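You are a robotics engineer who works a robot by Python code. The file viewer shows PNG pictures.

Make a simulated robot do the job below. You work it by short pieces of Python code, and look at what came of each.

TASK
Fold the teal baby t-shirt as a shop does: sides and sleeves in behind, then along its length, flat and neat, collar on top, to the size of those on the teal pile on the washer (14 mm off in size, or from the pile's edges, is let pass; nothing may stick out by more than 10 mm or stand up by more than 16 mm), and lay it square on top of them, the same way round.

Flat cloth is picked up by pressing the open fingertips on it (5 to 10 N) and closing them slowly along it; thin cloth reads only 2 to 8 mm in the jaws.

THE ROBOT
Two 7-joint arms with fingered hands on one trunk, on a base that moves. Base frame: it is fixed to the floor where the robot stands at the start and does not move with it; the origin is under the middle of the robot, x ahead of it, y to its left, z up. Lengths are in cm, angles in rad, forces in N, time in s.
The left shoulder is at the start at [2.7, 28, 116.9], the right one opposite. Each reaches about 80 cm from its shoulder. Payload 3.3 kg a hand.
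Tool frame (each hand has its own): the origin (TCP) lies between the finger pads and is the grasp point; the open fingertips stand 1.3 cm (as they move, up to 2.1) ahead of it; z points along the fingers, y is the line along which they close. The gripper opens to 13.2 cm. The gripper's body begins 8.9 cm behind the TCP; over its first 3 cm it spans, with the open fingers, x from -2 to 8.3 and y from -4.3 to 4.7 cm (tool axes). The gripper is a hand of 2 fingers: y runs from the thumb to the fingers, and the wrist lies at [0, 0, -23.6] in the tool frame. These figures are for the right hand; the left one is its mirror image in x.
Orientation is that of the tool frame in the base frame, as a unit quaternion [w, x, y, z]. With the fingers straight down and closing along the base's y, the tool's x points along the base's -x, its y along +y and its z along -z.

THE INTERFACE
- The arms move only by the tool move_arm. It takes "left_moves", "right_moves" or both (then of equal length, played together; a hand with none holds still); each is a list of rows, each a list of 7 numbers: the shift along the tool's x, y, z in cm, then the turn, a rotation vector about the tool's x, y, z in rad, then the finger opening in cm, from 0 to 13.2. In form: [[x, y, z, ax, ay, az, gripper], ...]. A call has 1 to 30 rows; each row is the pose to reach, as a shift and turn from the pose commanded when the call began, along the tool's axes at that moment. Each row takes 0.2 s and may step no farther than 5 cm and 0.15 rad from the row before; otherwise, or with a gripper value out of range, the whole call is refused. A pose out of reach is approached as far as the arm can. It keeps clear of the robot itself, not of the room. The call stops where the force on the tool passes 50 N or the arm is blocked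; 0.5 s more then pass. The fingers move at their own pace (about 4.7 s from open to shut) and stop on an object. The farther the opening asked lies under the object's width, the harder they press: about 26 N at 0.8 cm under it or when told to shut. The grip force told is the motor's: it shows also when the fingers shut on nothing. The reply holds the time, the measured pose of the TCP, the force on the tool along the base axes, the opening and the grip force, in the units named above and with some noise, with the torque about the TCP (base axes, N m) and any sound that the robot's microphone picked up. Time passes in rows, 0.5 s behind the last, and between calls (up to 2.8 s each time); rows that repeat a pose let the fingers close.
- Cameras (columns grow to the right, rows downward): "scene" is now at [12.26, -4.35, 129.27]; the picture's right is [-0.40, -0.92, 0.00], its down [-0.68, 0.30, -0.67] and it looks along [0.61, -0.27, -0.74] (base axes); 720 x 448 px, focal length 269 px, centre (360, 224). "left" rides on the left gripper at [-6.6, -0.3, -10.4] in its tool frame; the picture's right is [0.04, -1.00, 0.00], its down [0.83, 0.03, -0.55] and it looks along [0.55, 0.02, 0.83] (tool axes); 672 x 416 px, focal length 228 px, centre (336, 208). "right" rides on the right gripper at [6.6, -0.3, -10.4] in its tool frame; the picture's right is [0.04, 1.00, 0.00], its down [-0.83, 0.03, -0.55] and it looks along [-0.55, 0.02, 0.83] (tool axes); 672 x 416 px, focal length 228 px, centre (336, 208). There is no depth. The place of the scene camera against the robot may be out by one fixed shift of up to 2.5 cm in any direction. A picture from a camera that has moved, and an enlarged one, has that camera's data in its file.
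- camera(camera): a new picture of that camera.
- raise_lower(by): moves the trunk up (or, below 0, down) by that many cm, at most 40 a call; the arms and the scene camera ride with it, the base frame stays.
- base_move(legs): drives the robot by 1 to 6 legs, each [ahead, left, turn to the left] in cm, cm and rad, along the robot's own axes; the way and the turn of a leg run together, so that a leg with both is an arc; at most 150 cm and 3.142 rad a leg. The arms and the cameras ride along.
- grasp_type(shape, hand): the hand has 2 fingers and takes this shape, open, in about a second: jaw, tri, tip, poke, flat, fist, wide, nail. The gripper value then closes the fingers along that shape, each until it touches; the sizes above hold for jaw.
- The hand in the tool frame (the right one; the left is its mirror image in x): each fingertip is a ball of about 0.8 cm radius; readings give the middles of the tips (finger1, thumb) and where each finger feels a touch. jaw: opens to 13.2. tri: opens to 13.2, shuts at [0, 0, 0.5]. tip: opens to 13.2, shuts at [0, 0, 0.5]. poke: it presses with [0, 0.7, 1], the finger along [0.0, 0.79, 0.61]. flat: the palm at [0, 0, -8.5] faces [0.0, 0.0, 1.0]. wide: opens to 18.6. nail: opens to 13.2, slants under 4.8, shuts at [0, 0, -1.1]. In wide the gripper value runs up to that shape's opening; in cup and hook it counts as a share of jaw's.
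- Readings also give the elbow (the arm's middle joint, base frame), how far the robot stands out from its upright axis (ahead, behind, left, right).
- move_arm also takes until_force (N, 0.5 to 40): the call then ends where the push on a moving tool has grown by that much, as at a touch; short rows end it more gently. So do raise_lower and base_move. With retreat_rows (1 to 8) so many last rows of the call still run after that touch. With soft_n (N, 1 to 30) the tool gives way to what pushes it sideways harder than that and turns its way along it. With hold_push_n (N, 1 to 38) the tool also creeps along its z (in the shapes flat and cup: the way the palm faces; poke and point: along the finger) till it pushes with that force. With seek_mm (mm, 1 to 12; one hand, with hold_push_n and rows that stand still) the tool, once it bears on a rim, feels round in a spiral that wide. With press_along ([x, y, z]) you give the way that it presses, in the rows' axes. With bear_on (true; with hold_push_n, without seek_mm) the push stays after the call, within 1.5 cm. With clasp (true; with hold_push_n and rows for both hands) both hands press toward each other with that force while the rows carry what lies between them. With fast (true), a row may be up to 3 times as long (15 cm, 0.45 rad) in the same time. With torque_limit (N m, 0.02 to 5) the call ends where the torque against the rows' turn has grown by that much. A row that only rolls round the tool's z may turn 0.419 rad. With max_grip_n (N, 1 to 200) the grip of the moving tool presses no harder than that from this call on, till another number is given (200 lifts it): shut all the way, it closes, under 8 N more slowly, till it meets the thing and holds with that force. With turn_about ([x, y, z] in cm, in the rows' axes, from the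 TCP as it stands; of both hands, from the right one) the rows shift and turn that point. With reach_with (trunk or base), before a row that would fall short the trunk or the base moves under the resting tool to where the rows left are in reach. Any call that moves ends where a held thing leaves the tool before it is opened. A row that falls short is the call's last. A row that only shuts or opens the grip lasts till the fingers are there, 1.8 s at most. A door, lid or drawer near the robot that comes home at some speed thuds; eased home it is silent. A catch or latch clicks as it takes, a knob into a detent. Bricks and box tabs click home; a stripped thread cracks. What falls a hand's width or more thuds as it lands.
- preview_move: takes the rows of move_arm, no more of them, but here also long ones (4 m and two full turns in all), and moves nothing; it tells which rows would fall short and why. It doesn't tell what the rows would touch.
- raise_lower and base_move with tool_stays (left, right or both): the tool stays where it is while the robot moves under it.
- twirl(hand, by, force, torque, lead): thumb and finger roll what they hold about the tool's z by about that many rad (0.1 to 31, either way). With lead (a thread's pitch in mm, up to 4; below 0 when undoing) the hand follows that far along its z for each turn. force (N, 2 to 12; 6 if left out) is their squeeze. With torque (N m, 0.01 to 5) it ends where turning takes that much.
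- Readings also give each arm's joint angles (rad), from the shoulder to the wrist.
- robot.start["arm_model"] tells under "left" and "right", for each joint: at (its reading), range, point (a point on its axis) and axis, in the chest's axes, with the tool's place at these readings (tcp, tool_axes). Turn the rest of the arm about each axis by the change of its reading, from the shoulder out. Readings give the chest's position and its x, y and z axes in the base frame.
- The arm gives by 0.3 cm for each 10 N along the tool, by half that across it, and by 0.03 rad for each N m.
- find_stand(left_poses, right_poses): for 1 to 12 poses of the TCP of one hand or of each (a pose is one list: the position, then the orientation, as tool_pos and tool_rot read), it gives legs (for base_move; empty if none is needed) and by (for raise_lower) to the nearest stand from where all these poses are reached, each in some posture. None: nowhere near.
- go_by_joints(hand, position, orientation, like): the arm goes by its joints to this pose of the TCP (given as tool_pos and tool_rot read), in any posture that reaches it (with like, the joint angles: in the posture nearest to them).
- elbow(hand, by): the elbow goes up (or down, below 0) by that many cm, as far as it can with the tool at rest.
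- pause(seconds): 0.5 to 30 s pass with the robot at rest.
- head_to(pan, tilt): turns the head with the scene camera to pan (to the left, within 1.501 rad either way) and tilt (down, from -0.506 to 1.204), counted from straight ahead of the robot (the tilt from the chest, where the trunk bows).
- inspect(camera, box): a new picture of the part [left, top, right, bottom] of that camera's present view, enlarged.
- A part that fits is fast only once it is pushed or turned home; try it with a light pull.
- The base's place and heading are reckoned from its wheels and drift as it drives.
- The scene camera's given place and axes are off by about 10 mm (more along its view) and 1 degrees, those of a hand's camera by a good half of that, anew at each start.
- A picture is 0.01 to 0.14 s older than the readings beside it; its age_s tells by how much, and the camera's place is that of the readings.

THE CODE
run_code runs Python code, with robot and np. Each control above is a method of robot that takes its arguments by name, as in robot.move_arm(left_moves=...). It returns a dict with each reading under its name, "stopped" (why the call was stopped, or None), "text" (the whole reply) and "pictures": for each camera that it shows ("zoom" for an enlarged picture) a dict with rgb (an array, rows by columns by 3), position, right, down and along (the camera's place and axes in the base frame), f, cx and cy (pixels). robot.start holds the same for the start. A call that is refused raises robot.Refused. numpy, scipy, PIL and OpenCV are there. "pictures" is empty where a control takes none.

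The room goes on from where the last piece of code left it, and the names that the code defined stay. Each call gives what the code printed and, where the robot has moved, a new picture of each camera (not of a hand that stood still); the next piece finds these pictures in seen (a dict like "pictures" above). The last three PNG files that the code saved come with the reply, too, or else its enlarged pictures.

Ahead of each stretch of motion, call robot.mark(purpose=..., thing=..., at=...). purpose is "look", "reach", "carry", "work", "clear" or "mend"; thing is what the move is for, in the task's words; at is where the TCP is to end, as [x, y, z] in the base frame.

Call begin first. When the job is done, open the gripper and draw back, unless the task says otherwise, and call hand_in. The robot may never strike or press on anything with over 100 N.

Request:
begin()

```text
The code runs in /workdir/runs/start0.
clock: 0.0
left_tool_pos: [40.45, 6.51, 112.31]
left_tool_rot: [0.0, 0.002, 1.0, 0.002]
left_ft_force: [0.0, 0.0, 0.0]
left_wrist_torque: [0.0, 0.0, 0.0]
left_width: 13.19
left_gripper_force: 0.1
left_shape: jaw
left_fingertips: [[0.08, 7.39, 0.52], [0.03, -7.48, 0.49]]
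left_joint angles: [2.536, -0.237, -2.248, 1.091, -1.288, 1.196, -1.977]
left_elbow: [20.7, 19.0, 138.1]
right_tool_pos: [42.89, -37.12, 108.07]
right_tool_rot: [-0.001, 0.001, 1.0, 0.001]
right_ft_force: [0.0, 0.0, 0.0]
right_wrist_torque: [0.0, 0.0, 0.0]
right_width: 13.19
right_gripper_force: 0.1
right_shape: jaw
right_fingertips: [[0.02, 7.46, 0.51], [-0.06, -7.43, 0.49]]
right_joint angles: [2.452, -0.159, 2.222, 1.395, 1.29, 0.899, 2.061]
right_elbow: [23.19, -25.7, 137.6]
trunk travel left (down, up): [-45.0, 31.1]
robot x, y, heading: [0.27, 0.17, 0.003]
stands out: [50.0, 28.0, 34.0, 46.0]
chest position: [1.15, -0.14, 116.84]
chest axes: [[0.9993, 0.0, -0.0371], [0.0, 1.0, 0.0012], [0.0371, -0.0012, 0.9993]]
head pan, tilt: [-0.408, 0.836]
at 0 s; pictures: scene, right, left
```

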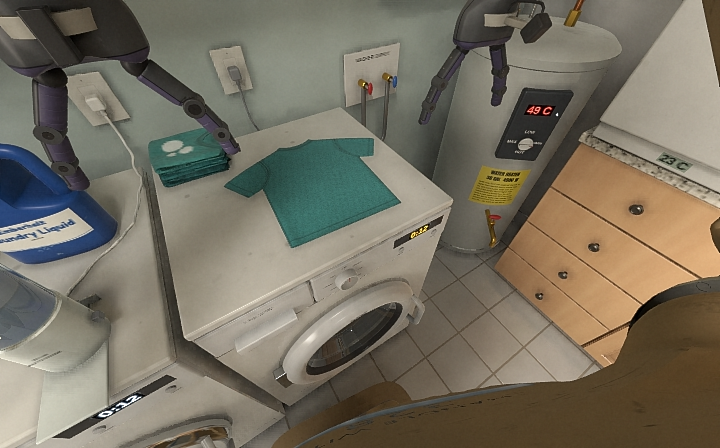

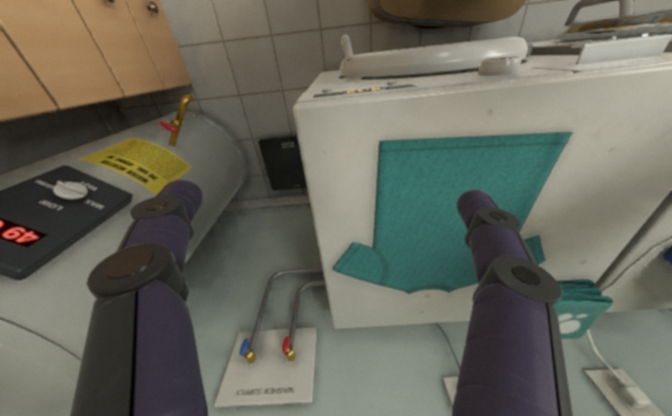

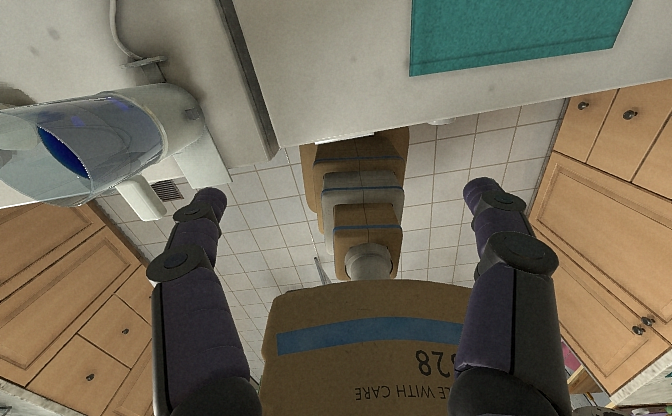

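```python
import numpy as np, cv2
from PIL import Image
print(robot.start.keys())
for k,p in robot.start['pictures'].items():
    print(k, {a:(np.round(b,4) if a!='rgb' else b.shape) for a,b in p.items()})
print(robot.start['arm_model'])
z1=robot.inspect(camera='scene', box=[130,110,260,200])
z2=robot.inspect(camera='scene', box=[200,110,430,260])
for z in (z1,z2):
    p=z['pictures']['zoom']; print({a:(np.round(b,4) if a!='rgb' else b.shape) for a,b in p.items()})
```

```text
dict_keys(['stopped', 'text', 'clock', 'left_tool_pos', 'left_tool_rot', 'left_ft_force', 'left_wrist_torque', 'left_width', 'left_gripper_force', 'left_shape', 'left_fingertips', 'left_joint angles', 'left_elbow', 'right_tool_pos', 'right_tool_rot', 'right_ft_force', 'right_wrist_torque', 'right_width', 'right_gripper_force', 'right_shape', 'right_fingertips', 'right_joint angles', 'right_elbow', 'trunk travel left (down, up)', 'robot x, y, heading', 'stands out', 'chest position', 'chest axes', 'head pan, tilt', 'pictures', 'arm_model'])
scene {'position': array([ 12.26,  -4.35, 129.27]), 'right': array([-3.970e-01, -9.178e-01,  5.000e-04]), 'down': array([-0.6839,  0.2955, -0.6671]), 'along': array([ 0.6121, -0.2651, -0.745 ]), 'f': np.float64(268.7), 'cx': np.float64(360.0), 'cy': np.float64(224.0), 'age_s': np.float64(0.039), 'rgb': (448, 720, 3)}
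right {'position': array([ 36.21, -37.34, 118.47]), 'right': array([-0.0405,  0.9992,  0.0018]), 'down': array([0.833 , 0.0328, 0.5523]), 'along': array([ 0.5518,  0.0239, -0.8337]), 'f': np.float64(228.0), 'cx': np.float64(336.0), 'cy': np.float64(208.0), 'age_s': np.float64(0.04), 'rgb': (416, 672, 3)}
left {'position': array([ 47.04,   6.16, 122.74]), 'right': array([-0.0432, -0.999 , -0.0041]), 'down': array([-0.833 ,  0.0338,  0.5523]), 'along': array([-0.5516,  0.0273, -0.8337]), 'f': np.float64(228.0), 'cx': np.float64(336.0), 'cy': np.float64(208.0), 'age_s': np.float64(0.044), 'rgb': (416, 672, 3)}
{'left': {'at': [2.53579, -0.23684, -2.24746, 1.09083, -1.28823, 1.19625, -1.97816], 'range': [[-1.15192, 2.96706], [-0.40143, 2.56563], [-2.56563, 2.56563], [0.03491, 2.51327], [-1.46608, 1.46608], [-2.00713, 2.00713], [-3.00197, 3.00197]], 'point': [[1.55, 21.55, 0.06], [1.55, 28.16, 0.05], [6.35, 26.12, 7.05], [18.74, 19.2, 21.96], [31.86, 4.15, 23.1], [38.02, 6.74, 20.76], [38.25, 6.75, 15.27]], 'axis': [[0.0, -1.0, 0.0012], [-0.8242, 0.0007, 0.5663], [-0.5504, 0.2338, -0.8015], [0.7258, 0.6084, -0.321], [-0.2978, -0.1428, -0.9439], [-0.393, 0.9194, -0.0151], [-0.0412, -0.0012, 0.9992]], 'slides': [False, False, False, False, False, False, False], 'tcp': [38.99, 6.77, -2.85], 'tool_axes': [[-0.9991, 0.0031, -0.0412], [0.003, 1.0, 0.0013], [0.0412, 0.0012, -0.9992]]}, 'right': {'at': [2.45306, -0.1583, 2.2218, 1.39452, 1.28927, 0.89815, 2.06141], 'range': [[-1.15192, 2.96706], [-0.40143, 2.56563], [-2.56563, 2.56563], [0.03491, 2.51327], [-1.46608, 1.46608], [-2.00713, 2.00713], [-3.00197, 3.00197]], 'point': [[1.54, -21.28, 0.11], [1.54, -27.89, 0.12], [7.0, -26.5, 6.8], [21.28, -25.5, 21.58], [35.62, -39.43, 20.95], [40.67, -36.84, 16.73], [40.89, -36.84, 11.23]],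 'axis': [[0.0, -1.0, 0.0012], [0.7746, -0.0008, -0.6325], [0.6246, 0.1584, 0.7647], [0.5558, 0.5978, -0.5777], [0.5186, 0.2939, 0.8029], [-0.4698, 0.8826, -0.0196], [0.0395, -0.0012, -0.9992]], 'slides': [False, False, False, False, False, False, False], 'tcp': [41.61, -36.86, -6.89], 'tool_axes': [[-0.9992, 0.0011, -0.0395], [0.0012, 1.0, -0.0011], [0.0395, -0.0012, -0.9992]]}}
{'position': array([ 12.26,  -4.35, 129.27]), 'right': array([-3.970e-01, -9.178e-01,  5.000e-04]), 'down': array([-0.6839,  0.2955, -0.6671]), 'along': array([ 0.6121, -0.2651, -0.745 ]), 'f': np.float64(1337.3), 'cx': np.float64(1181.3), 'cy': np.float64(567.5), 'age_s': np.float64(0.039), 'rgb': (448, 720, 3)}
{'position': array([ 12.26,  -4.35, 129.27]), 'right': array([-3.970e-01, -9.178e-01,  5.000e-04]), 'down': array([-0.6839,  0.2955, -0.6671]), 'along': array([ 0.6121, -0.2651, -0.745 ]), 'f': np.float64(802.4), 'cx': np.float64(494.4), 'cy': np.float64(340.5), 'age_s': np.float64(0.039), 'rgb': (448, 720, 3)}
at 0 s; pictures: 002_zoom.png, 003_zoom.png
```

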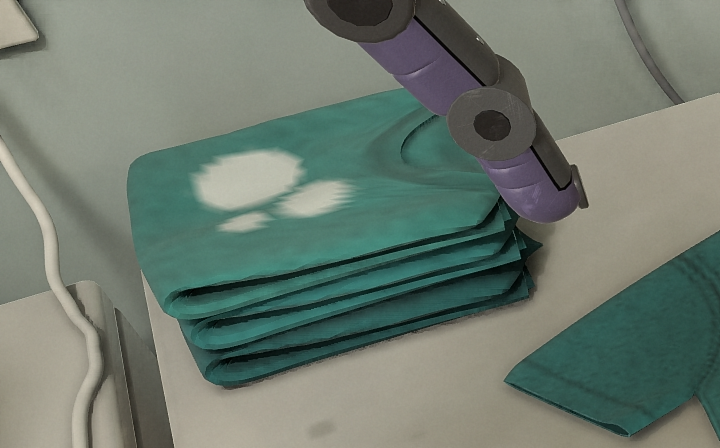

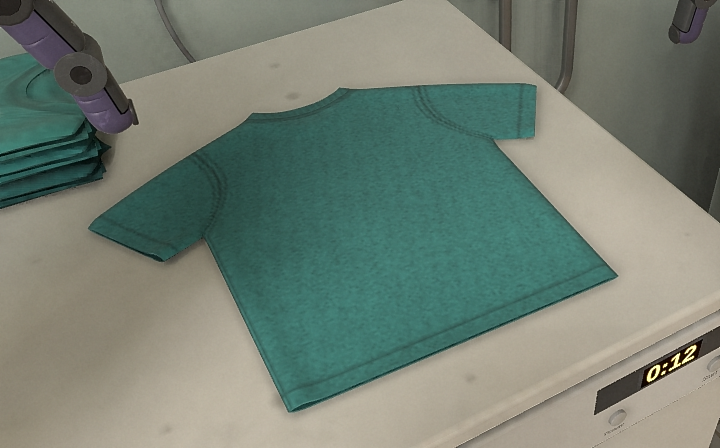

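```python
S0=robot.start['pictures']
def ray(p,u,v):
    d=np.array(p['along'])+np.array(p['right'])*(u-p['cx'])/p['f']+np.array(p['down'])*(v-p['cy'])/p['f']
    return np.array(p['position'],float), d/np.linalg.norm(d)
def onz(p,u,v,z):
    o,d=ray(p,u,v); return o+d*(z-o[2])/d[2]
def proj(p,X):
    r=np.array(X,float)-np.array(p['position']); 
    zz=r@np.array(p['along'])
    return np.array([p['cx']+p['f']*(r@np.array(p['right']))/zz, p['cy']+p['f']*(r@np.array(p['down']))/zz])
def tri(obs):
    A=np.zeros((3,3));b=np.zeros(3)
    for p,u,v in obs:
        o,d=ray(p,u,v);M=np.eye(3)-np.outer(d,d);A+=M;b+=M@o
    X=np.linalg.solve(A,b)
    res=[np.linalg.norm(np.cross(X-ray(p,u,v)[0],ray(p,u,v)[1])) for p,u,v in obs]
    return X,np.round(res,2)
Zs=z2['pictures']['zoom']; Zp=z1['pictures']['zoom']
zr=robot.inspect(camera='right', box=[310,110,620,345])['pictures']['zoom']
zl=robot.inspect(camera='left', box=[390,0,672,130])['pictures']['zoom']
zrp=robot.inspect(camera='right', box=[520,260,640,350])['pictures']['zoom']
```

```text
at 0 s; pictures: 004_zoom.png, 005_zoom.png, 006_zoom.png
```

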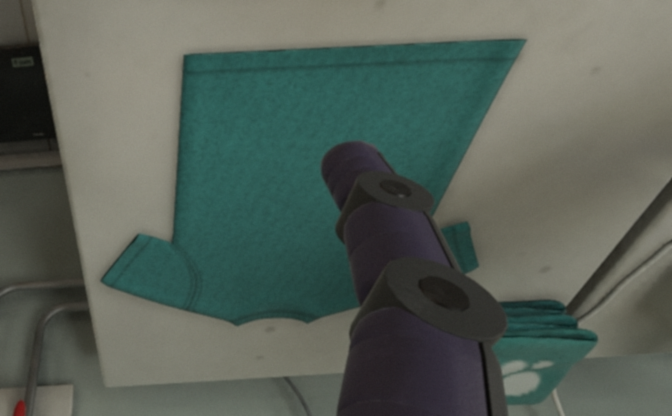

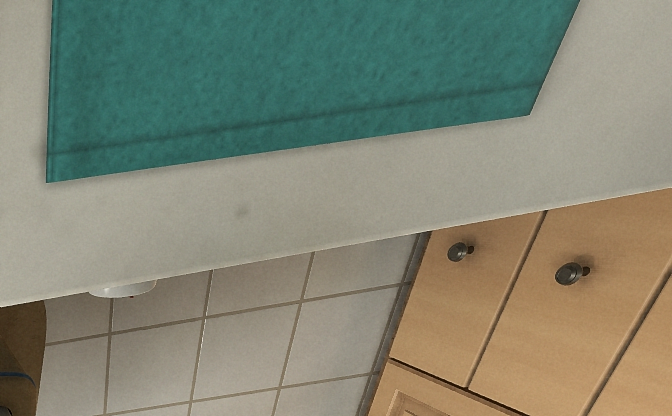

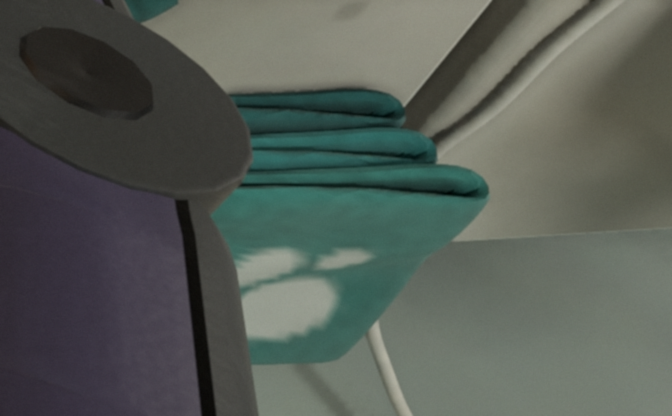

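```python
pts={
'hemL':[(Zs,288,412),(zr,526,39.5),(zl,46.5,183)],
'hemR':[(Zs,618.5,276),(zr,184,54.5),(zl,529.5,115)],
'slR_out':[(Zs,536,85),(zr,101,281)],
'slR_in':[(Zs,535,138),(zr,138,234)],
'pitR':[(Zs,493,139),(zr,173,243)],
'neckR':[(Zs,341,87.5),(zr,237,325)],
'neckL':[(Zs,251,113),(zr,309,323)],
'slL_out':[(Zs,88.5,228),(zr,479,267)],
'slL_in':[(Zs,163,262),(zr,469,222)],
'spot1':[(Zs,293,96),(zr,270,329)],
'spot2':[(Zs,470,378),(zr,381,4),(zl,241,211)],
'spot3':[(Zs,166,429),(zr,596,70)],
}
for k,o in pts.items():
    X,r=tri(o); print(k,np.round(X,2),r)
    if len(o)==3: print('   hands', *[np.round(a,2) for a in tri(o[1:])])
```

```text
hemL [44.46 -4.21 87.47] [1.38 1.25 0.73]
   hands [43.99 -3.8  85.93] [0.31 0.31]
hemR [ 46.77 -30.05  87.21] [1.77 1.41 0.94]
   hands [ 46.29 -30.6   85.32] [0.14 0.14]
slR_out [ 73.57 -36.11  87.24] [1.5 1.5]
slR_in [ 65.95 -32.4   87.21] [1.35 1.35]
pitR [ 66.79 -28.64  87.56] [1.35 1.35]
neckR [ 80.98 -18.64  87.13] [1.29 1.29]
neckL [79.86 -9.75 87.31] [1.21 1.21]
slL_out [68.33  5.29 87.86] [1. 1.]
slL_in [61.88  0.48 88.02] [0.98 0.98]
spot1 [ 81.84 -14.08  86.9 ] [1.22 1.22]
spot2 [ 42.54 -16.09  87.01] [1.57 1.35 0.86]
   hands [ 41.94 -16.03  85.34] [0.3 0.3]
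spot3 [46.24  2.38 87.9 ] [1.09 1.09]
at 0 s; pictures: none, as the robot has not moved
```

```python
za=robot.inspect(camera='scene', box=[390,60,530,140])['pictures']['zoom']
zb=robot.inspect(camera='scene', box=[40,110,260,210])['pictures']['zoom']
from scipy.spatial.transform import Rotation as Rot
def q2R(q): return Rot.from_quat([q[1],q[2],q[3],q[0]]).as_matrix()
def R2q(R):
    q=Rot.from_matrix(R).as_quat(); return [q[3],q[0],q[1],q[2]]
st=robot.start
tips={}
for h in ('left','right'):
    R=q2R(st[h+'_tool_rot']); P=np.array(st[h+'_tool_pos'])
    for i,t in enumerate(st[h+'_fingertips']):
        X=P+R@np.array(t); tips[h,i]=X
        print(h,i,np.round(X,2), np.round(proj(za if h=='right' else zb,X),1), np.round(proj(S0[h],X),1))
```

```text
left 0 [ 40.4   13.9  111.82] [ 79.8 357. ] [206.  203.8]
left 1 [ 40.39  -0.97 111.79] [619.4 236.4] [470.8 194.4]
right 0 [ 42.88 -29.66 107.57] [212.9 398.6] [466.  204.4]
right 1 [ 42.93 -44.55 107.57] [594.3 304.9] [200.7 196.1]
at 0 s; pictures: 007_zoom.png, 008_zoom.png
```

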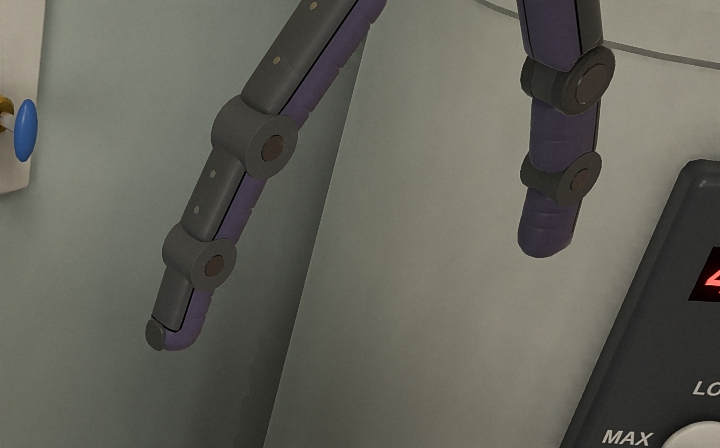

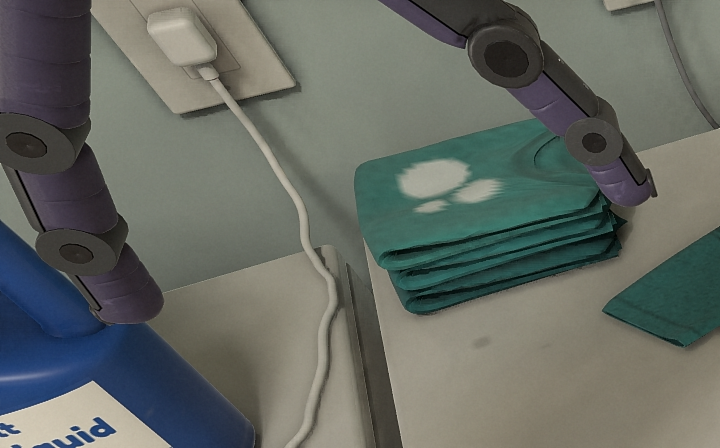

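```python
from scipy.optimize import least_squares
def corr(p,prm):
    # prm: shift in camera axes (right,down,along), rotvec in camera axes
    A=np.array([p['right'],p['down'],p['along']],float).T
    U,_,Vt=np.linalg.svd(A);A=U@Vt
    q=dict(p); q['position']=np.array(p['position'],float)+A@prm[:3]
    B=A@Rot.from_rotvec(prm[3:6]).as_matrix()
    q['right'],q['down'],q['along']=B[:,0],B[:,1],B[:,2]
    return q
cam_of={id(Zs):0,id(Zp):0,id(za):0,id(zb):0,id(zr):1,id(zrp):1,id(zl):2,id(S0['scene']):0,id(S0['right']):1,id(S0['left']):2}
known=[(za,178,330,tips['right',0]),(za,545,234,tips['right',1]),(zb,131,295,tips['left',0]),(zb,627,183,tips['left',1])]
for h in ('left','right'):
    im=S0[h]['rgb'].copy()
    for i in (0,1):
        u,v=proj(S0[h],tips[h,i]); cv2.circle(im,(int(u),int(v)),2,(255,0,0),-1)
        d=np.linalg.norm(tips[h,i]-S0[h]['position']); cv2.circle(im,(int(u),int(v)),int(228*0.8/d*1.15),(255,255,0),1)
    Image.fromarray(im[150:290,120:560]).resize((1320,420),Image.BICUBIC).save(h+'_tips.png')
```

```text
at 0 s; pictures: left_tips.png, right_tips.png
```

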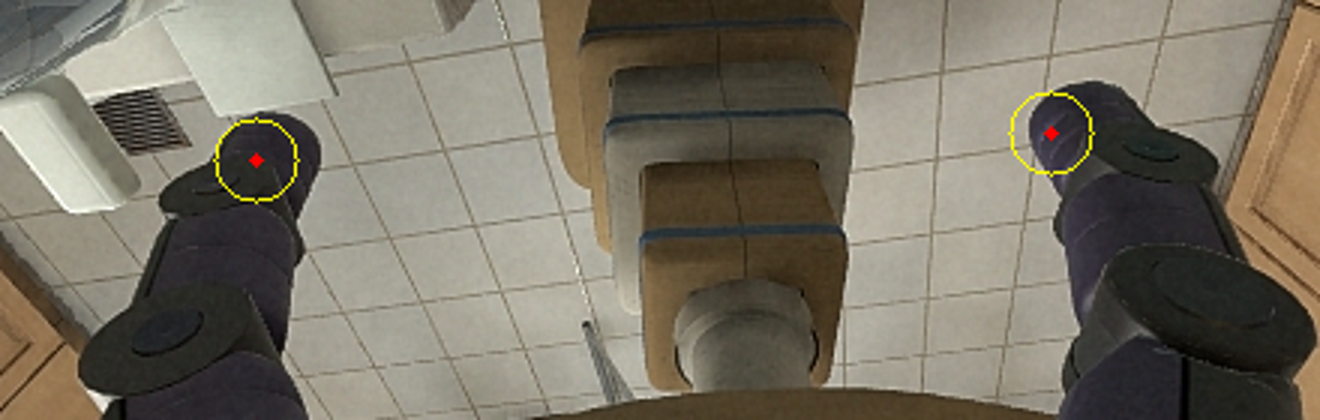

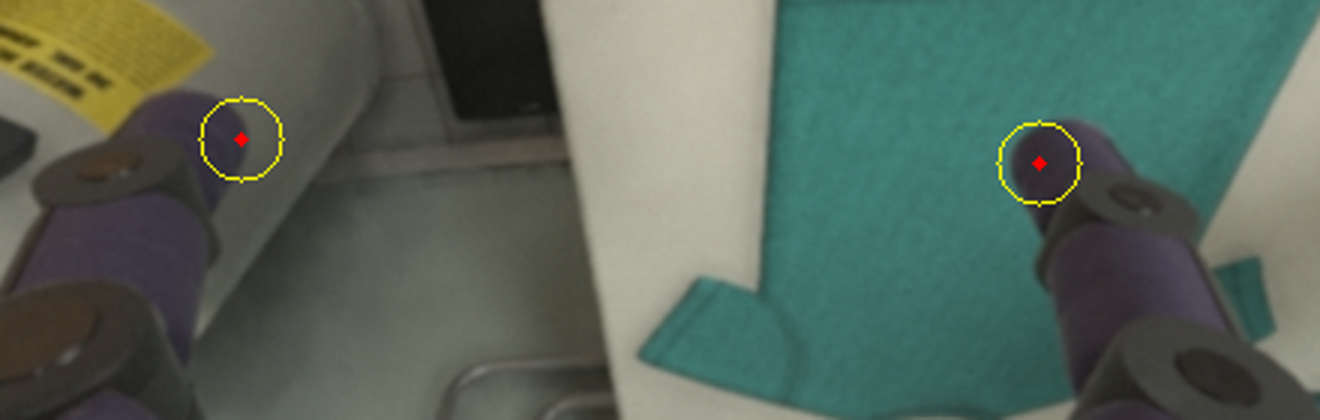

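```python
known2=known+[(S0['left'],211.7,203.3,tips['left',0]),(S0['left'],477,193.3,tips['left',1]),(S0['right'],470,205,tips['right',0]),(S0['right'],189,196.7,tips['right',1])]
pts2=dict(pts)
pts2['wBR']=[(Zs,440,-2),(zr,105,386)]
del pts2['wBR']
names=list(pts2)
cloth=[n for n in names if not n.startswith('spot')]
def resid(x):
    C=[x[0:6],x[6:12],x[12:18]]; zt=x[18]; r=[]
    for i,n in enumerate(names):
        X=np.array([x[19+2*i],x[20+2*i],zt+(0.4 if n in cloth else 0)])
        for p,u,v in pts2[n]:
            q=corr(p,C[cam_of[id(p)]]); r+=list((proj(q,X)-[u,v])/p['f']*250/0.6)
    for p,u,v,X in known2:
        q=corr(p,C[cam_of[id(p)]]); r+=list((proj(q,X)-[u,v])/p['f']*250/(1.2 if cam_of[id(p)]==0 else 3))
    r+=list(C[0][:3]/1.6)+list(C[0][3:]/0.015)
    for c in C[1:]: r+=list(c[:3]/0.5)+list(c[3:]/0.008)
    return np.array(r)
x0=np.r_[np.zeros(18),85.4,np.concatenate([tri(pts2[n])[0][:2] for n in names])]
sol=least_squares(resid,x0); x=sol.x
print(np.round(x[:18].reshape(3,6),3),x[18],sol.cost)
for i,n in enumerate(names): print(n,np.round(x[19+2*i:21+2*i],2))
print(np.round(sol.fun,1))
CAL={'scene':x[0:6].copy(),'right':x[6:12].copy(),'left':x[12:18].copy()}
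ZT=x[18]
```

```text
[[ 3.81e-01  1.97e+00 -2.04e+00 -1.60e-02  4.00e-03  1.10e-02]
 [ 2.34e-01 -1.15e-01  7.29e-01 -7.00e-03 -2.00e-03  2.00e-03]
 [-4.28e-01  7.40e-02 -4.00e-02 -0.00e+00  4.00e-03  1.00e-03]] 85.11050684790305 8.809142868452902
hemL [44.23 -3.71]
hemR [ 46.43 -30.46]
slR_out [ 73.44 -36.42]
slR_in [ 65.83 -32.64]
pitR [ 67.02 -28.77]
neckR [ 81.14 -18.6 ]
neckL [80.41 -9.42]
slL_out [69.47  6.71]
slL_in [62.82  1.84]
spot1 [ 82.34 -13.88]
spot2 [ 42.16 -16.03]
spot3 [46.56  4.12]
[ 0.6  0.  -0.   0.1 -0.4 -0.1  0.4  0.2  0.7 -0.1  0.5 -0.  -0.   0.4
 -0.1  0.2  0.2 -1.1  0.2 -0.4 -0.5  0.1 -0.3 -0.2  0.4  0.2  0.2  0.3
  0.5  0.1  0.3  0.4 -0.  -0.1  0.  -0.1 -0.9 -0.2 -0.5 -0.6  0.   0.1
 -0.   0.  -0.1  0.4 -0.6  0.3 -0.5  0.3  0.4 -0.1  0.3  0.2 -0.6 -0.2
 -0.3  0.6 -0.5 -0.1  0.2 -0.   0.4 -0.2 -0.  -0.1 -0.  -0.2 -0.2 -0.1
  0.2  1.2 -1.3 -1.1  0.3  0.8  0.5 -0.2  1.5 -0.8 -0.2  0.2 -0.9  0.1
 -0.1 -0.   0.5  0.2]
at 0 s; pictures: none, as the robot has not moved
```

```python
from PIL import ImageDraw
def cc(p,name): return corr(p,CAL[name])
def topview(p,z,xr=(36,94),yr=(-44,26),s=14,fn=None,grid=5,marks=()):
    H=int((xr[1]-xr[0])*s);W=int((yr[1]-yr[0])*s)
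    xs=xr[1]-(np.arange(H)+.5)/s; ys=yr[1]-(np.arange(W)+.5)/s
    X,Y=np.meshgrid(xs,ys,indexing='ij')
    r=np.stack([X,Y,np.full_like(X,z)],-1)-np.array(p['position'])
    zz=r@np.array(p['along']); zz=np.where(zz>1e-3,zz,np.nan)
    u=p['cx']+p['f']*(r@np.array(p['right']))/zz; v=p['cy']+p['f']*(r@np.array(p['down']))/zz
    u=np.nan_to_num(u,nan=-9);v=np.nan_to_num(v,nan=-9)
    im=cv2.remap(np.ascontiguousarray(p['rgb']),(u-.5).astype('f4'),(v-.5).astype('f4'),cv2.INTER_CUBIC)
    I=Image.fromarray(im); d=ImageDraw.Draw(I,'RGBA')
    if grid:
        for gx in np.arange(np.ceil(xr[0]/grid)*grid,xr[1],grid):
            yy=(xr[1]-gx)*s; d.line([0,yy,W,yy],fill=(255,255,0,70)); d.text((2,yy-11),'%g'%gx,fill=(255,0,0,255))
        for gy in np.arange(np.ceil(yr[0]/grid)*grid,yr[1],grid):
            xx=(yr[1]-gy)*s; d.line([xx,0,xx,H],fill=(255,255,0,70)); d.text((xx+2,2),'%g'%gy,fill=(255,0,0,255))
    for m in marks:
        m=np.atleast_2d(m); P=[((yr[1]-a[1])*s,(xr[1]-a[0])*s) for a in m]
        if len(P)==1: d.ellipse([P[0][0]-3,P[0][1]-3,P[0][0]+3,P[0][1]+3],outline=(255,0,0,255))
        else: d.line(P,fill=(255,0,255,220))
    if fn: I.save(fn)
    return I
zall=robot.inspect(camera='scene', box=[130,90,470,300])['pictures']['zoom']
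topview(cc(zall,'scene'),ZT+0.3,fn='top.png')
P=cc(Zp,'scene');Rr=cc(zrp,'right')
print('top fold corner',tri([(P,165,303),(Rr,488,190)]))
print('mid fold corner',tri([(P,190,335),(Rr,437,153)]))
print('bot fold corner',tri([(P,205,374),(Rr,405,110)]))
print('far fold corner',tri([(P,131,161),(Rr,338,359)]))
print('paw big',tri([(P,247,179),(Rr,285,308)]))
print('paw small',tri([(P,244,222),(Rr,345,259)]))
print('paw mid',tri([(P,316,198),(Rr,268,264)]))
```

```text
top fold corner (array([75.02346136, 19.55424279, 90.49561655]), array([0.06, 0.06]))
mid fold corner (array([75.33706209, 19.58980813, 88.40038156]), array([0.09, 0.09]))
bot fold corner (array([75.07667238, 19.9915826 , 86.28323431]), array([0.09, 0.09]))
far fold corner (array([88.68405181, 21.6269676 , 90.72711164]), array([0.06, 0.06]))
paw big (array([84.06718732, 15.976553  , 90.81380893]), array([0.03, 0.03]))
paw small (array([79.80033504, 16.02127429, 90.90386388]), array([0.02, 0.02]))
paw mid (array([80.22874984, 12.64679579, 91.02581098]), array([0.03, 0.03]))
at 0 s; pictures: top.png
```

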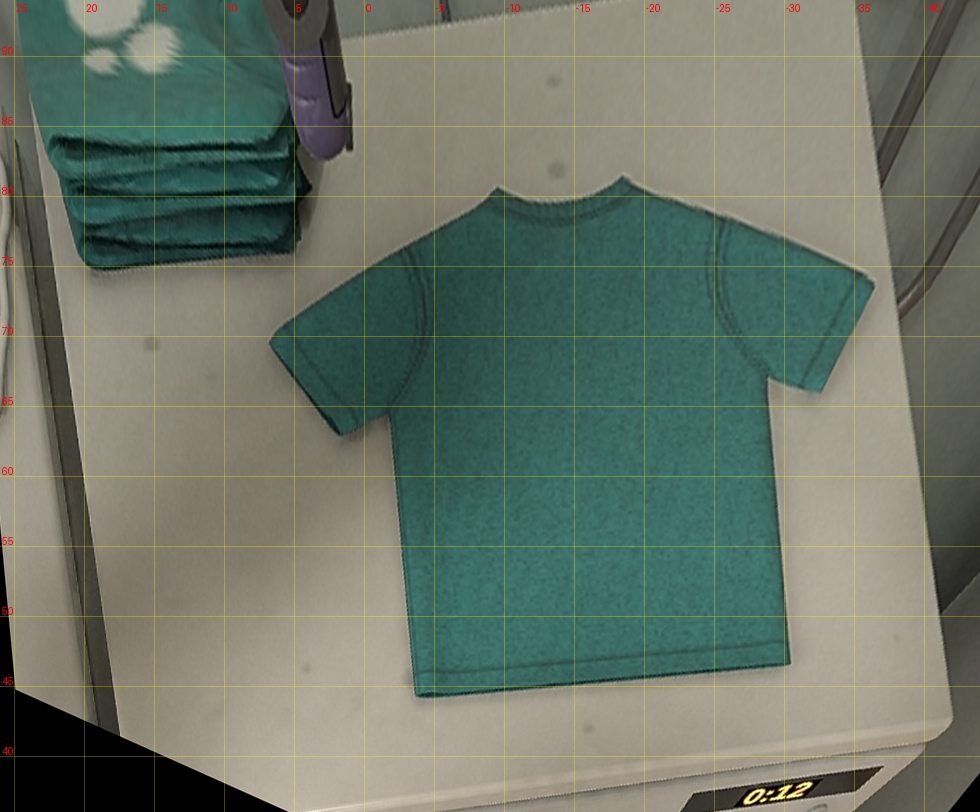

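```python
zp2=robot.inspect(camera='scene', box=[140,120,245,195])['pictures']['zoom']
topview(cc(zp2,'scene'),90.8,xr=(68,94),yr=(-2,26),s=30,fn='top_pile.png',grid=2)
Image.fromarray(zp2['rgb']).resize((1440,896),Image.BICUBIC).save('pile.png')
def Rdown(yaw=0.0):
    # fingers down, closing along base y rotated by yaw
    return Rot.from_rotvec([0,0,yaw]).as_matrix()@np.diag([-1.,1,-1])
def pose(p,R): return [float(a) for a in p]+[float(a) for a in R2q(R)]
for h,p in (('left',[72,3,86.4]),('left',[46,-5,86.4]),('right',[75,-33,86.4]),('left',[80,-9,86.4]),('right',[80,-19,86.4]),('left',[88,13,93]),('right',[76,13,93]),('right',[88,6,93])):
    r=robot.find_stand(**{h+'_poses':[pose(p,Rdown())]})
    print(h,p,r['text'])
```

```text
left [72, 3, 86.4] legs: [[7.5, -7.5, 0.0], [0.0, 0.0, -1.047]]
by: 0.0
left [46, -5, 86.4] legs: [[7.5, -7.5, 0.0]]
by: 0.0
right [75, -33, 86.4] legs: [[7.5, -7.5, 0.0], [0.0, 0.0, 1.047]]
by: 0.0
left [80, -9, 86.4] legs: [[7.5, -7.5, 0.0], [0.0, 0.0, -1.571]]
by: 0.0
right [80, -19, 86.4] legs: [[7.5, -7.5, 0.0], [0.0, 0.0, 1.047]]
by: -10.0
left [88, 13, 93] legs: None
by: None
right [76, 13, 93] legs: [[7.5, -7.5, 0.0], [0.0, 0.0, 1.571]]
by: 0.0
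right [88, 6, 93] legs: None
by: None
at 0 s; pictures: scene, top_pile.png, pile.png
```

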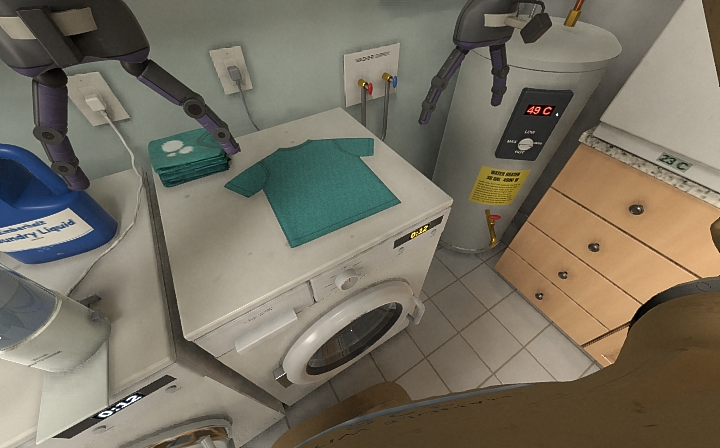

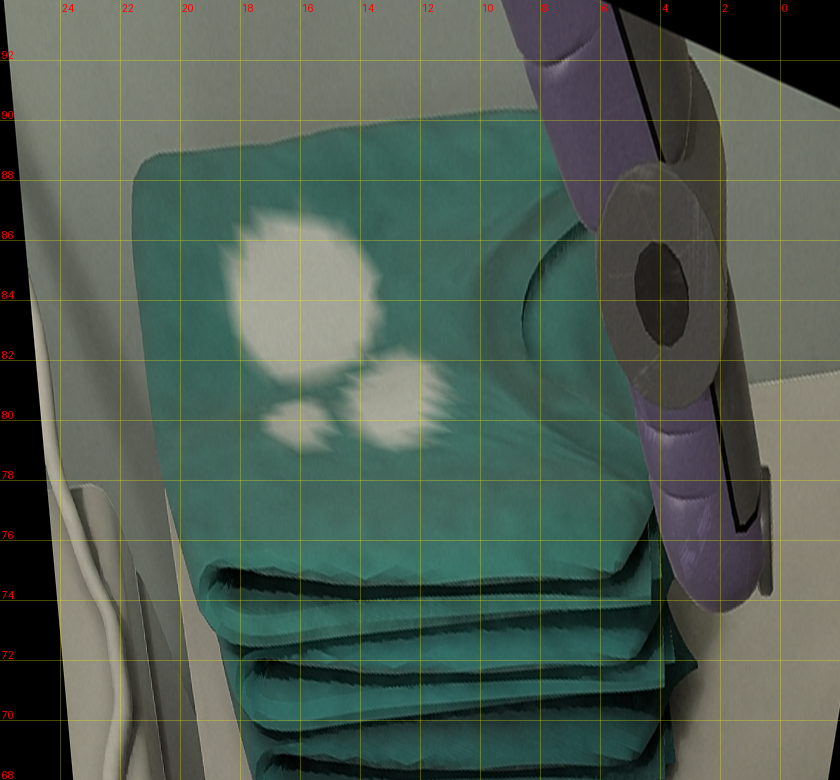

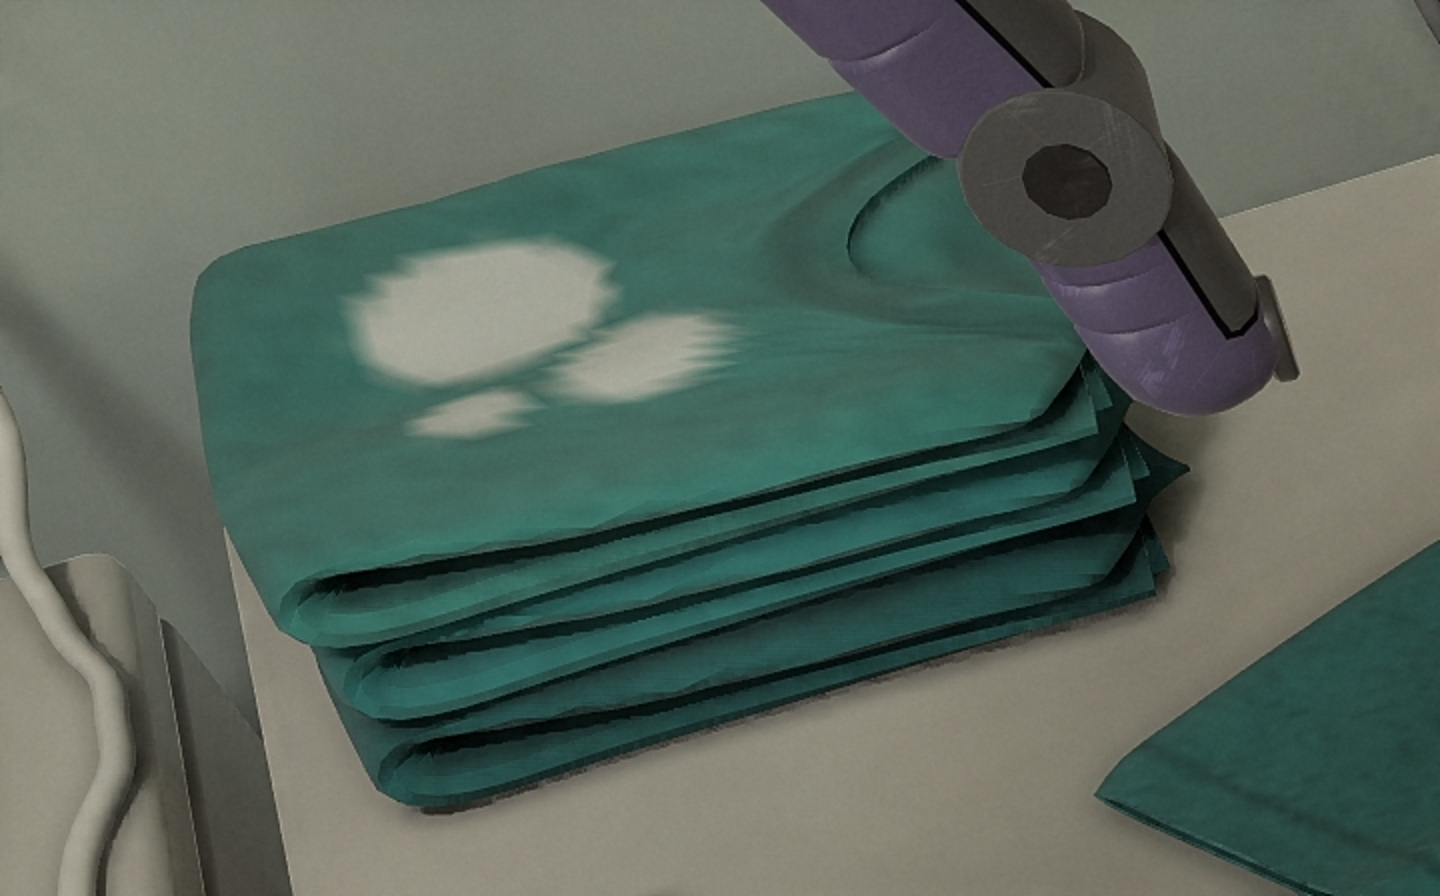

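```python
AM=robot.start['arm_model']
def fk(h,q,full=False):
    m=AM[h]; R=np.eye(3); t=np.zeros(3); P=[];A=[]
    for i in range(7):
        p=R@np.array(m['point'][i])+t; a=R@np.array(m['axis'][i]); a/=np.linalg.norm(a)
        P.append(p);A.append(a)
        Ri=Rot.from_rotvec(a*(q[i]-m['at'][i])).as_matrix()
        R=Ri@R; t=Ri@(t-p)+p
    T=R@np.array(m['tcp'])+t; Rt=R@np.array(m['tool_axes']).T
    return (T,Rt,np.array(P),np.array(A)) if full else (T,Rt)
CP=np.array(st['chest position']);CA=np.array(st['chest axes']).T
for h in ('left','right'):
    T,Rt=fk(h,st[h+'_joint angles']); print(CP+CA@T, np.round(CA@Rt,3))
    T,Rt,Pj,Aj=fk(h,np.zeros(7),True); print(np.round(Pj,1)); print(np.round(Aj,2)); print(np.round(T,1),np.round(Rt,2))
def rows_to(h,cur,targets):
    P0,R0=cur; out=[]
    for p,R,g in targets:
        out.append([float(a) for a in list(R0.T@(np.array(p)-P0))+list(Rot.from_matrix(R0.T@R).as_rotvec())+[g]])
    return out
cur={h:(np.array(st[h+'_tool_pos']),q2R(st[h+'_tool_rot'])) for h in ('left','right')}
for p in ([55,10,87],[60,20,87],[65,20,87],[70,20,87],[80,20,87]):
    print(p,robot.preview_move(left_moves=rows_to('left',cur['left'],[(p,Rdown(),13)]))['text'])
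zz1=robot.inspect(camera='right', box=[300,0,672,120])['pictures']['zoom']
zz2=robot.inspect(camera='scene', box=[180,250,480,448])['pictures']['zoom']
zz3=robot.inspect(camera='left', box=[220,90,480,300])['pictures']['zoom']
```

```text
[ 40.01887243   6.64843793 112.55324325] [[-1.     0.002  0.005]
 [ 0.002  1.     0.003]
 [-0.005  0.003 -1.   ]]
[[  1.6  21.6   0.1]
 [  1.5  28.2   0.1]
 [  1.6  28.1  -8.7]
 [  4.5  28.1 -29.1]
 [  1.7  28.1 -48.9]
 [  1.8  28.1 -55.9]
 [  1.8  28.1 -61.4]]
[[ 0. -1.  0.]
 [ 1.  0.  0.]
 [-0.  0.  1.]
 [-0. -1.  0.]
 [ 1. -0.  0.]
 [-0. -1.  0.]
 [-0.  0.  1.]]
[  1.9  28.1 -79.6] [[ 0.  1.  0.]
 [ 1.  0. -0.]
 [-0.  0. -1.]]
[ 42.43455088 -36.96424391 108.31852413] [[-1. -0.  0.]
 [-0.  1. -0.]
 [-0. -0. -1.]]
[[  1.5 -21.3   0.1]
 [  1.5 -27.9   0.1]
 [  1.6 -27.9  -8.6]
 [  4.5 -27.9 -29. ]
 [  1.7 -28.  -48.8]
 [  1.7 -28.  -55.9]
 [  1.8 -28.  -61.4]]
[[ 0. -1.  0.]
 [-1. -0. -0.]
 [ 0. -0. -1.]
 [-0. -1.  0.]
 [-1. -0. -0.]
 [ 0. -1.  0.]
 [ 0. -0. -1.]]
[  1.8 -28.  -79.5] [[-0.  1.  0.]
 [ 1. -0. -0.]
 [-0.  0. -1.]]
[55, 10, 87] left hand would fall short: row 1 (row 1: the arm would meet the robot's body; short by 8.3 cm and 0.0 rad; another posture of the arm reaches the last pose; with reach_with the robot looks for a place from which the rows are in reach)
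left fingertips at the last pose, as now bent (base frame): [[54.9, 17.5, 86.6], [54.9, 2.6, 86.6]]
[60, 20, 87] left hand would fall short: row 1 (row 1: joint 3 at its end (1 is at the shoulder); short by 12.4 cm and 0.0 rad; no clear posture reaches the last pose from here; it does with the base 10.0 cm ahead and 0.0 to the left; it does with the tool turned by [0.0, -0.262, 0.0] rad about the base axes; with reach_with the robot looks for a place from which the rows are in reach)
left fingertips at the last pose, as now bent (base frame): [[59.8, 27.5, 86.6], [59.9, 12.6, 86.6]]
[65, 20, 87] left hand would fall short: row 1 (row 1: joint 3 at its end (1 is at the shoulder); short by 22.2 cm and 0.0 rad; no clear posture reaches the last pose from here; it does with the base 10.0 cm ahead and 0.0 to the left and the trunk moved by -15.0; it does with the tool turned by [0.0, -0.524, 0.0] rad about the base axes; with reach_with the robot looks for a place from which the rows are in reach)
left fingertips at the last pose, as now bent (base frame): [[64.8, 27.5, 86.6], [64.9, 12.6, 86.6]]
[70, 20, 87] left hand would fall short: row 1 (row 1: the arm would meet the robot's body; short by 30.5 cm and 0.0 rad; no clear posture reaches the last pose from here; it does with the base 20.0 cm ahead and 0.0 to the left; with reach_with the robot looks for a place from which the rows are in reach)
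left fingertips at the last pose, as now bent (base frame): [[69.8, 27.5, 86.6], [69.9, 12.6, 86.6]]
[80, 20, 87] left hand would fall short: row 1 (row 1: the arm would meet the robot's body; short by 41.5 cm and 0.0 rad; no clear posture reaches the last pose from here; it does with the base 30.0 cm ahead and 0.0 to the left; with reach_with the robot looks for a place from which the rows are in reach)
left fingertips at the last pose, as now bent (base frame): [[79.8, 27.5, 86.6], [79.9, 12.6, 86.6]]
at 0 s; pictures: scene, 025_zoom.png, 026_zoom.png, 027_zoom.png
```

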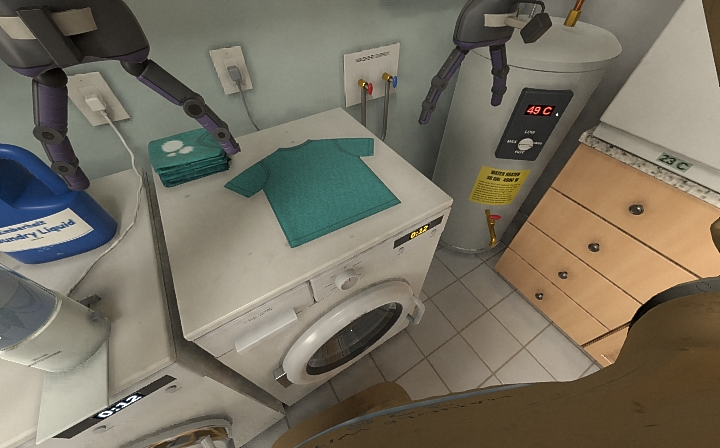

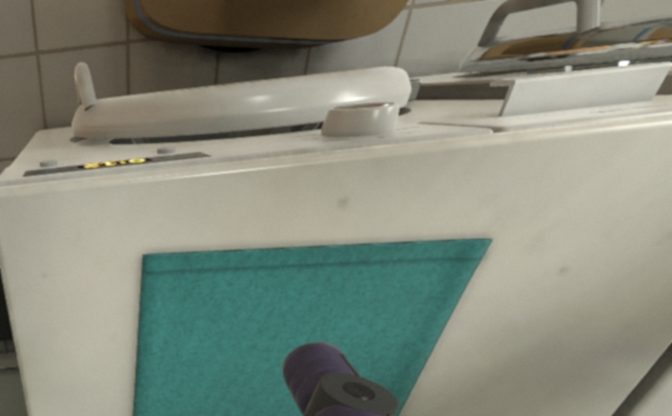

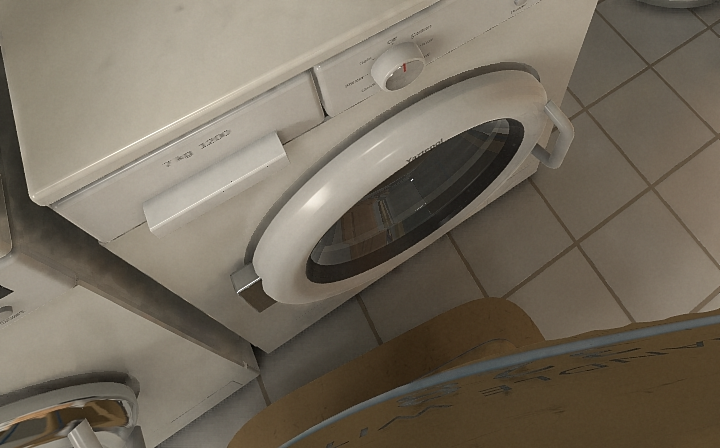

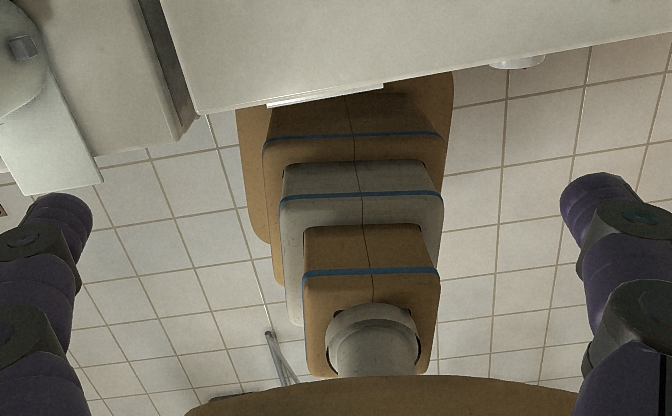

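```python
A1=cc(zz1,'right');A2=cc(zz2,'scene');A3=cc(zz3,'left')
for z in (0,10,15,20,25,30):
    print(z,'right cam front',np.round(onz(A1,270,44,z),1),np.round(onz(A1,130,15,z),1),np.round(onz(A1,405,10,z),1),'scene',np.round(onz(A2,380,345,z),1),np.round(onz(A2,505,298,z),1),np.round(onz(A2,232,435,z),1),'left',np.round(onz(A3,236,115,z),1),np.round(onz(A3,255,235,z),1))
print('knob',tri([(A1,360,108),(A2,402,68)]))
print('handle',tri([(A1,83,66),(A2,567,130)]))
print('drawer lip R',tri([(A1,515,80),(A2,287,160)]),'L',tri([(A1,670,62),(A2,153,233)]))
print('washer FL',np.round(onz(A2,32,200,85),1),np.round(onz(A3,198,113,85),1),'FR',np.round(onz(A1,3,182,85),1))
for z in (40,50,60): print('door front',z,np.round(onz(A1,250,80,z),1),np.round(onz(A1,395,67,z),1))
print('floor', np.round(onz(A2,268,352,0),1),np.round(onz(A2,530,180,0),1))
for p in ([70,28,86.4],[66,28,86.4],[63,28,86.4],[68,-28,86.4],[70,-28,86.4],[72,-28,86.4]):
    h='left' if p[1]>0 else 'right'
    print(p,robot.find_stand(left_poses=[pose([p[0],p[1]-(0 if h=='left' else -48),p[2]],Rdown())],right_poses=[pose([p[0],p[1]-(48 if h=='left' else 0),p[2]],Rdown())])['text'])
```

```text
0 right cam front [24.6  8.5  0. ] [ 20.9 -23.4   0. ] [17.8 35.8 -0. ] scene [28.4 -2.   0. ] [ 25.8 -26.    0. ] [26.7 24.9  0. ] left [ 6.1 28.4  0. ] [-34.   27.5   0. ]
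10 right cam front [25.6  4.6 10. ] [ 22.2 -24.6  10. ] [19.4 29.6 10. ] scene [26.9 -2.1 10. ] [ 24.5 -24.3  10. ] [25.4 22.7 10. ] left [ 9.4 26.7 10. ] [-27.4  25.8  10. ]
15 right cam front [26.1  2.7 15. ] [ 22.9 -25.2  15. ] [20.2 26.6 15. ] scene [26.2 -2.2 15. ] [ 23.9 -23.4  15. ] [24.7 21.6 15. ] left [11.1 25.8 15. ] [-24.1  24.9  15. ]
20 right cam front [26.6  0.8 20. ] [ 23.5 -25.7  20. ] [21.  23.5 20. ] scene [25.5 -2.3 20. ] [ 23.3 -22.5  20. ] [24.  20.5 20. ] left [12.8 24.9 20. ] [-20.8  24.1  20. ]
25 right cam front [27.1 -1.2 25. ] [ 24.2 -26.3  25. ] [21.7 20.4 25. ] scene [24.8 -2.3 25. ] [ 22.6 -21.7  25. ] [23.4 19.4 25. ] left [14.4 24.  25. ] [-17.5  23.2  25. ]
30 right cam front [27.6 -3.1 30. ] [ 24.9 -26.9  30. ] [22.5 17.3 30. ] scene [24.  -2.4 30. ] [ 22.  -20.8  30. ] [22.7 18.3 30. ] left [16.1 23.1 30. ] [-14.2  22.4  30. ]
knob (array([ 36.4500028 , -12.94601417,  78.10689023]), array([0.31, 0.31]))
handle (array([ 33.14426243, -34.57876757,  50.97450534]), array([0.35, 0.35]))
drawer lip R (array([33.66502451, -0.27608111, 76.19241118]), array([0.18, 0.18])) L (array([32.11719451, 11.30859228, 76.36734482]), array([0.1, 0.1]))
washer FL [34.1 16.4 85. ] [34.7 16.5 85. ] FR [ 41.7 -41.4  85. ]
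door front 40 [33.  -8.7 40. ] [30.6 12.8 40. ]
door front 50 [ 33.5 -12.3  50. ] [31.3  6.4 50. ]
door front 60 [ 33.9 -16.   60. ] [32.1 -0.  60. ]
floor [35.6 16.6  0. ] [ 42.8 -41.3   0. ]
[70, 28, 86.4] legs: None
by: None
[66, 28, 86.4] legs: None
by: None
[63, 28, 86.4] legs: None
by: None
[68, -28, 86.4] legs: None
by: None
[70, -28, 86.4] legs: None
by: None
[72, -28, 86.4] legs: None
by: None
at 0 s; pictures: scene
```

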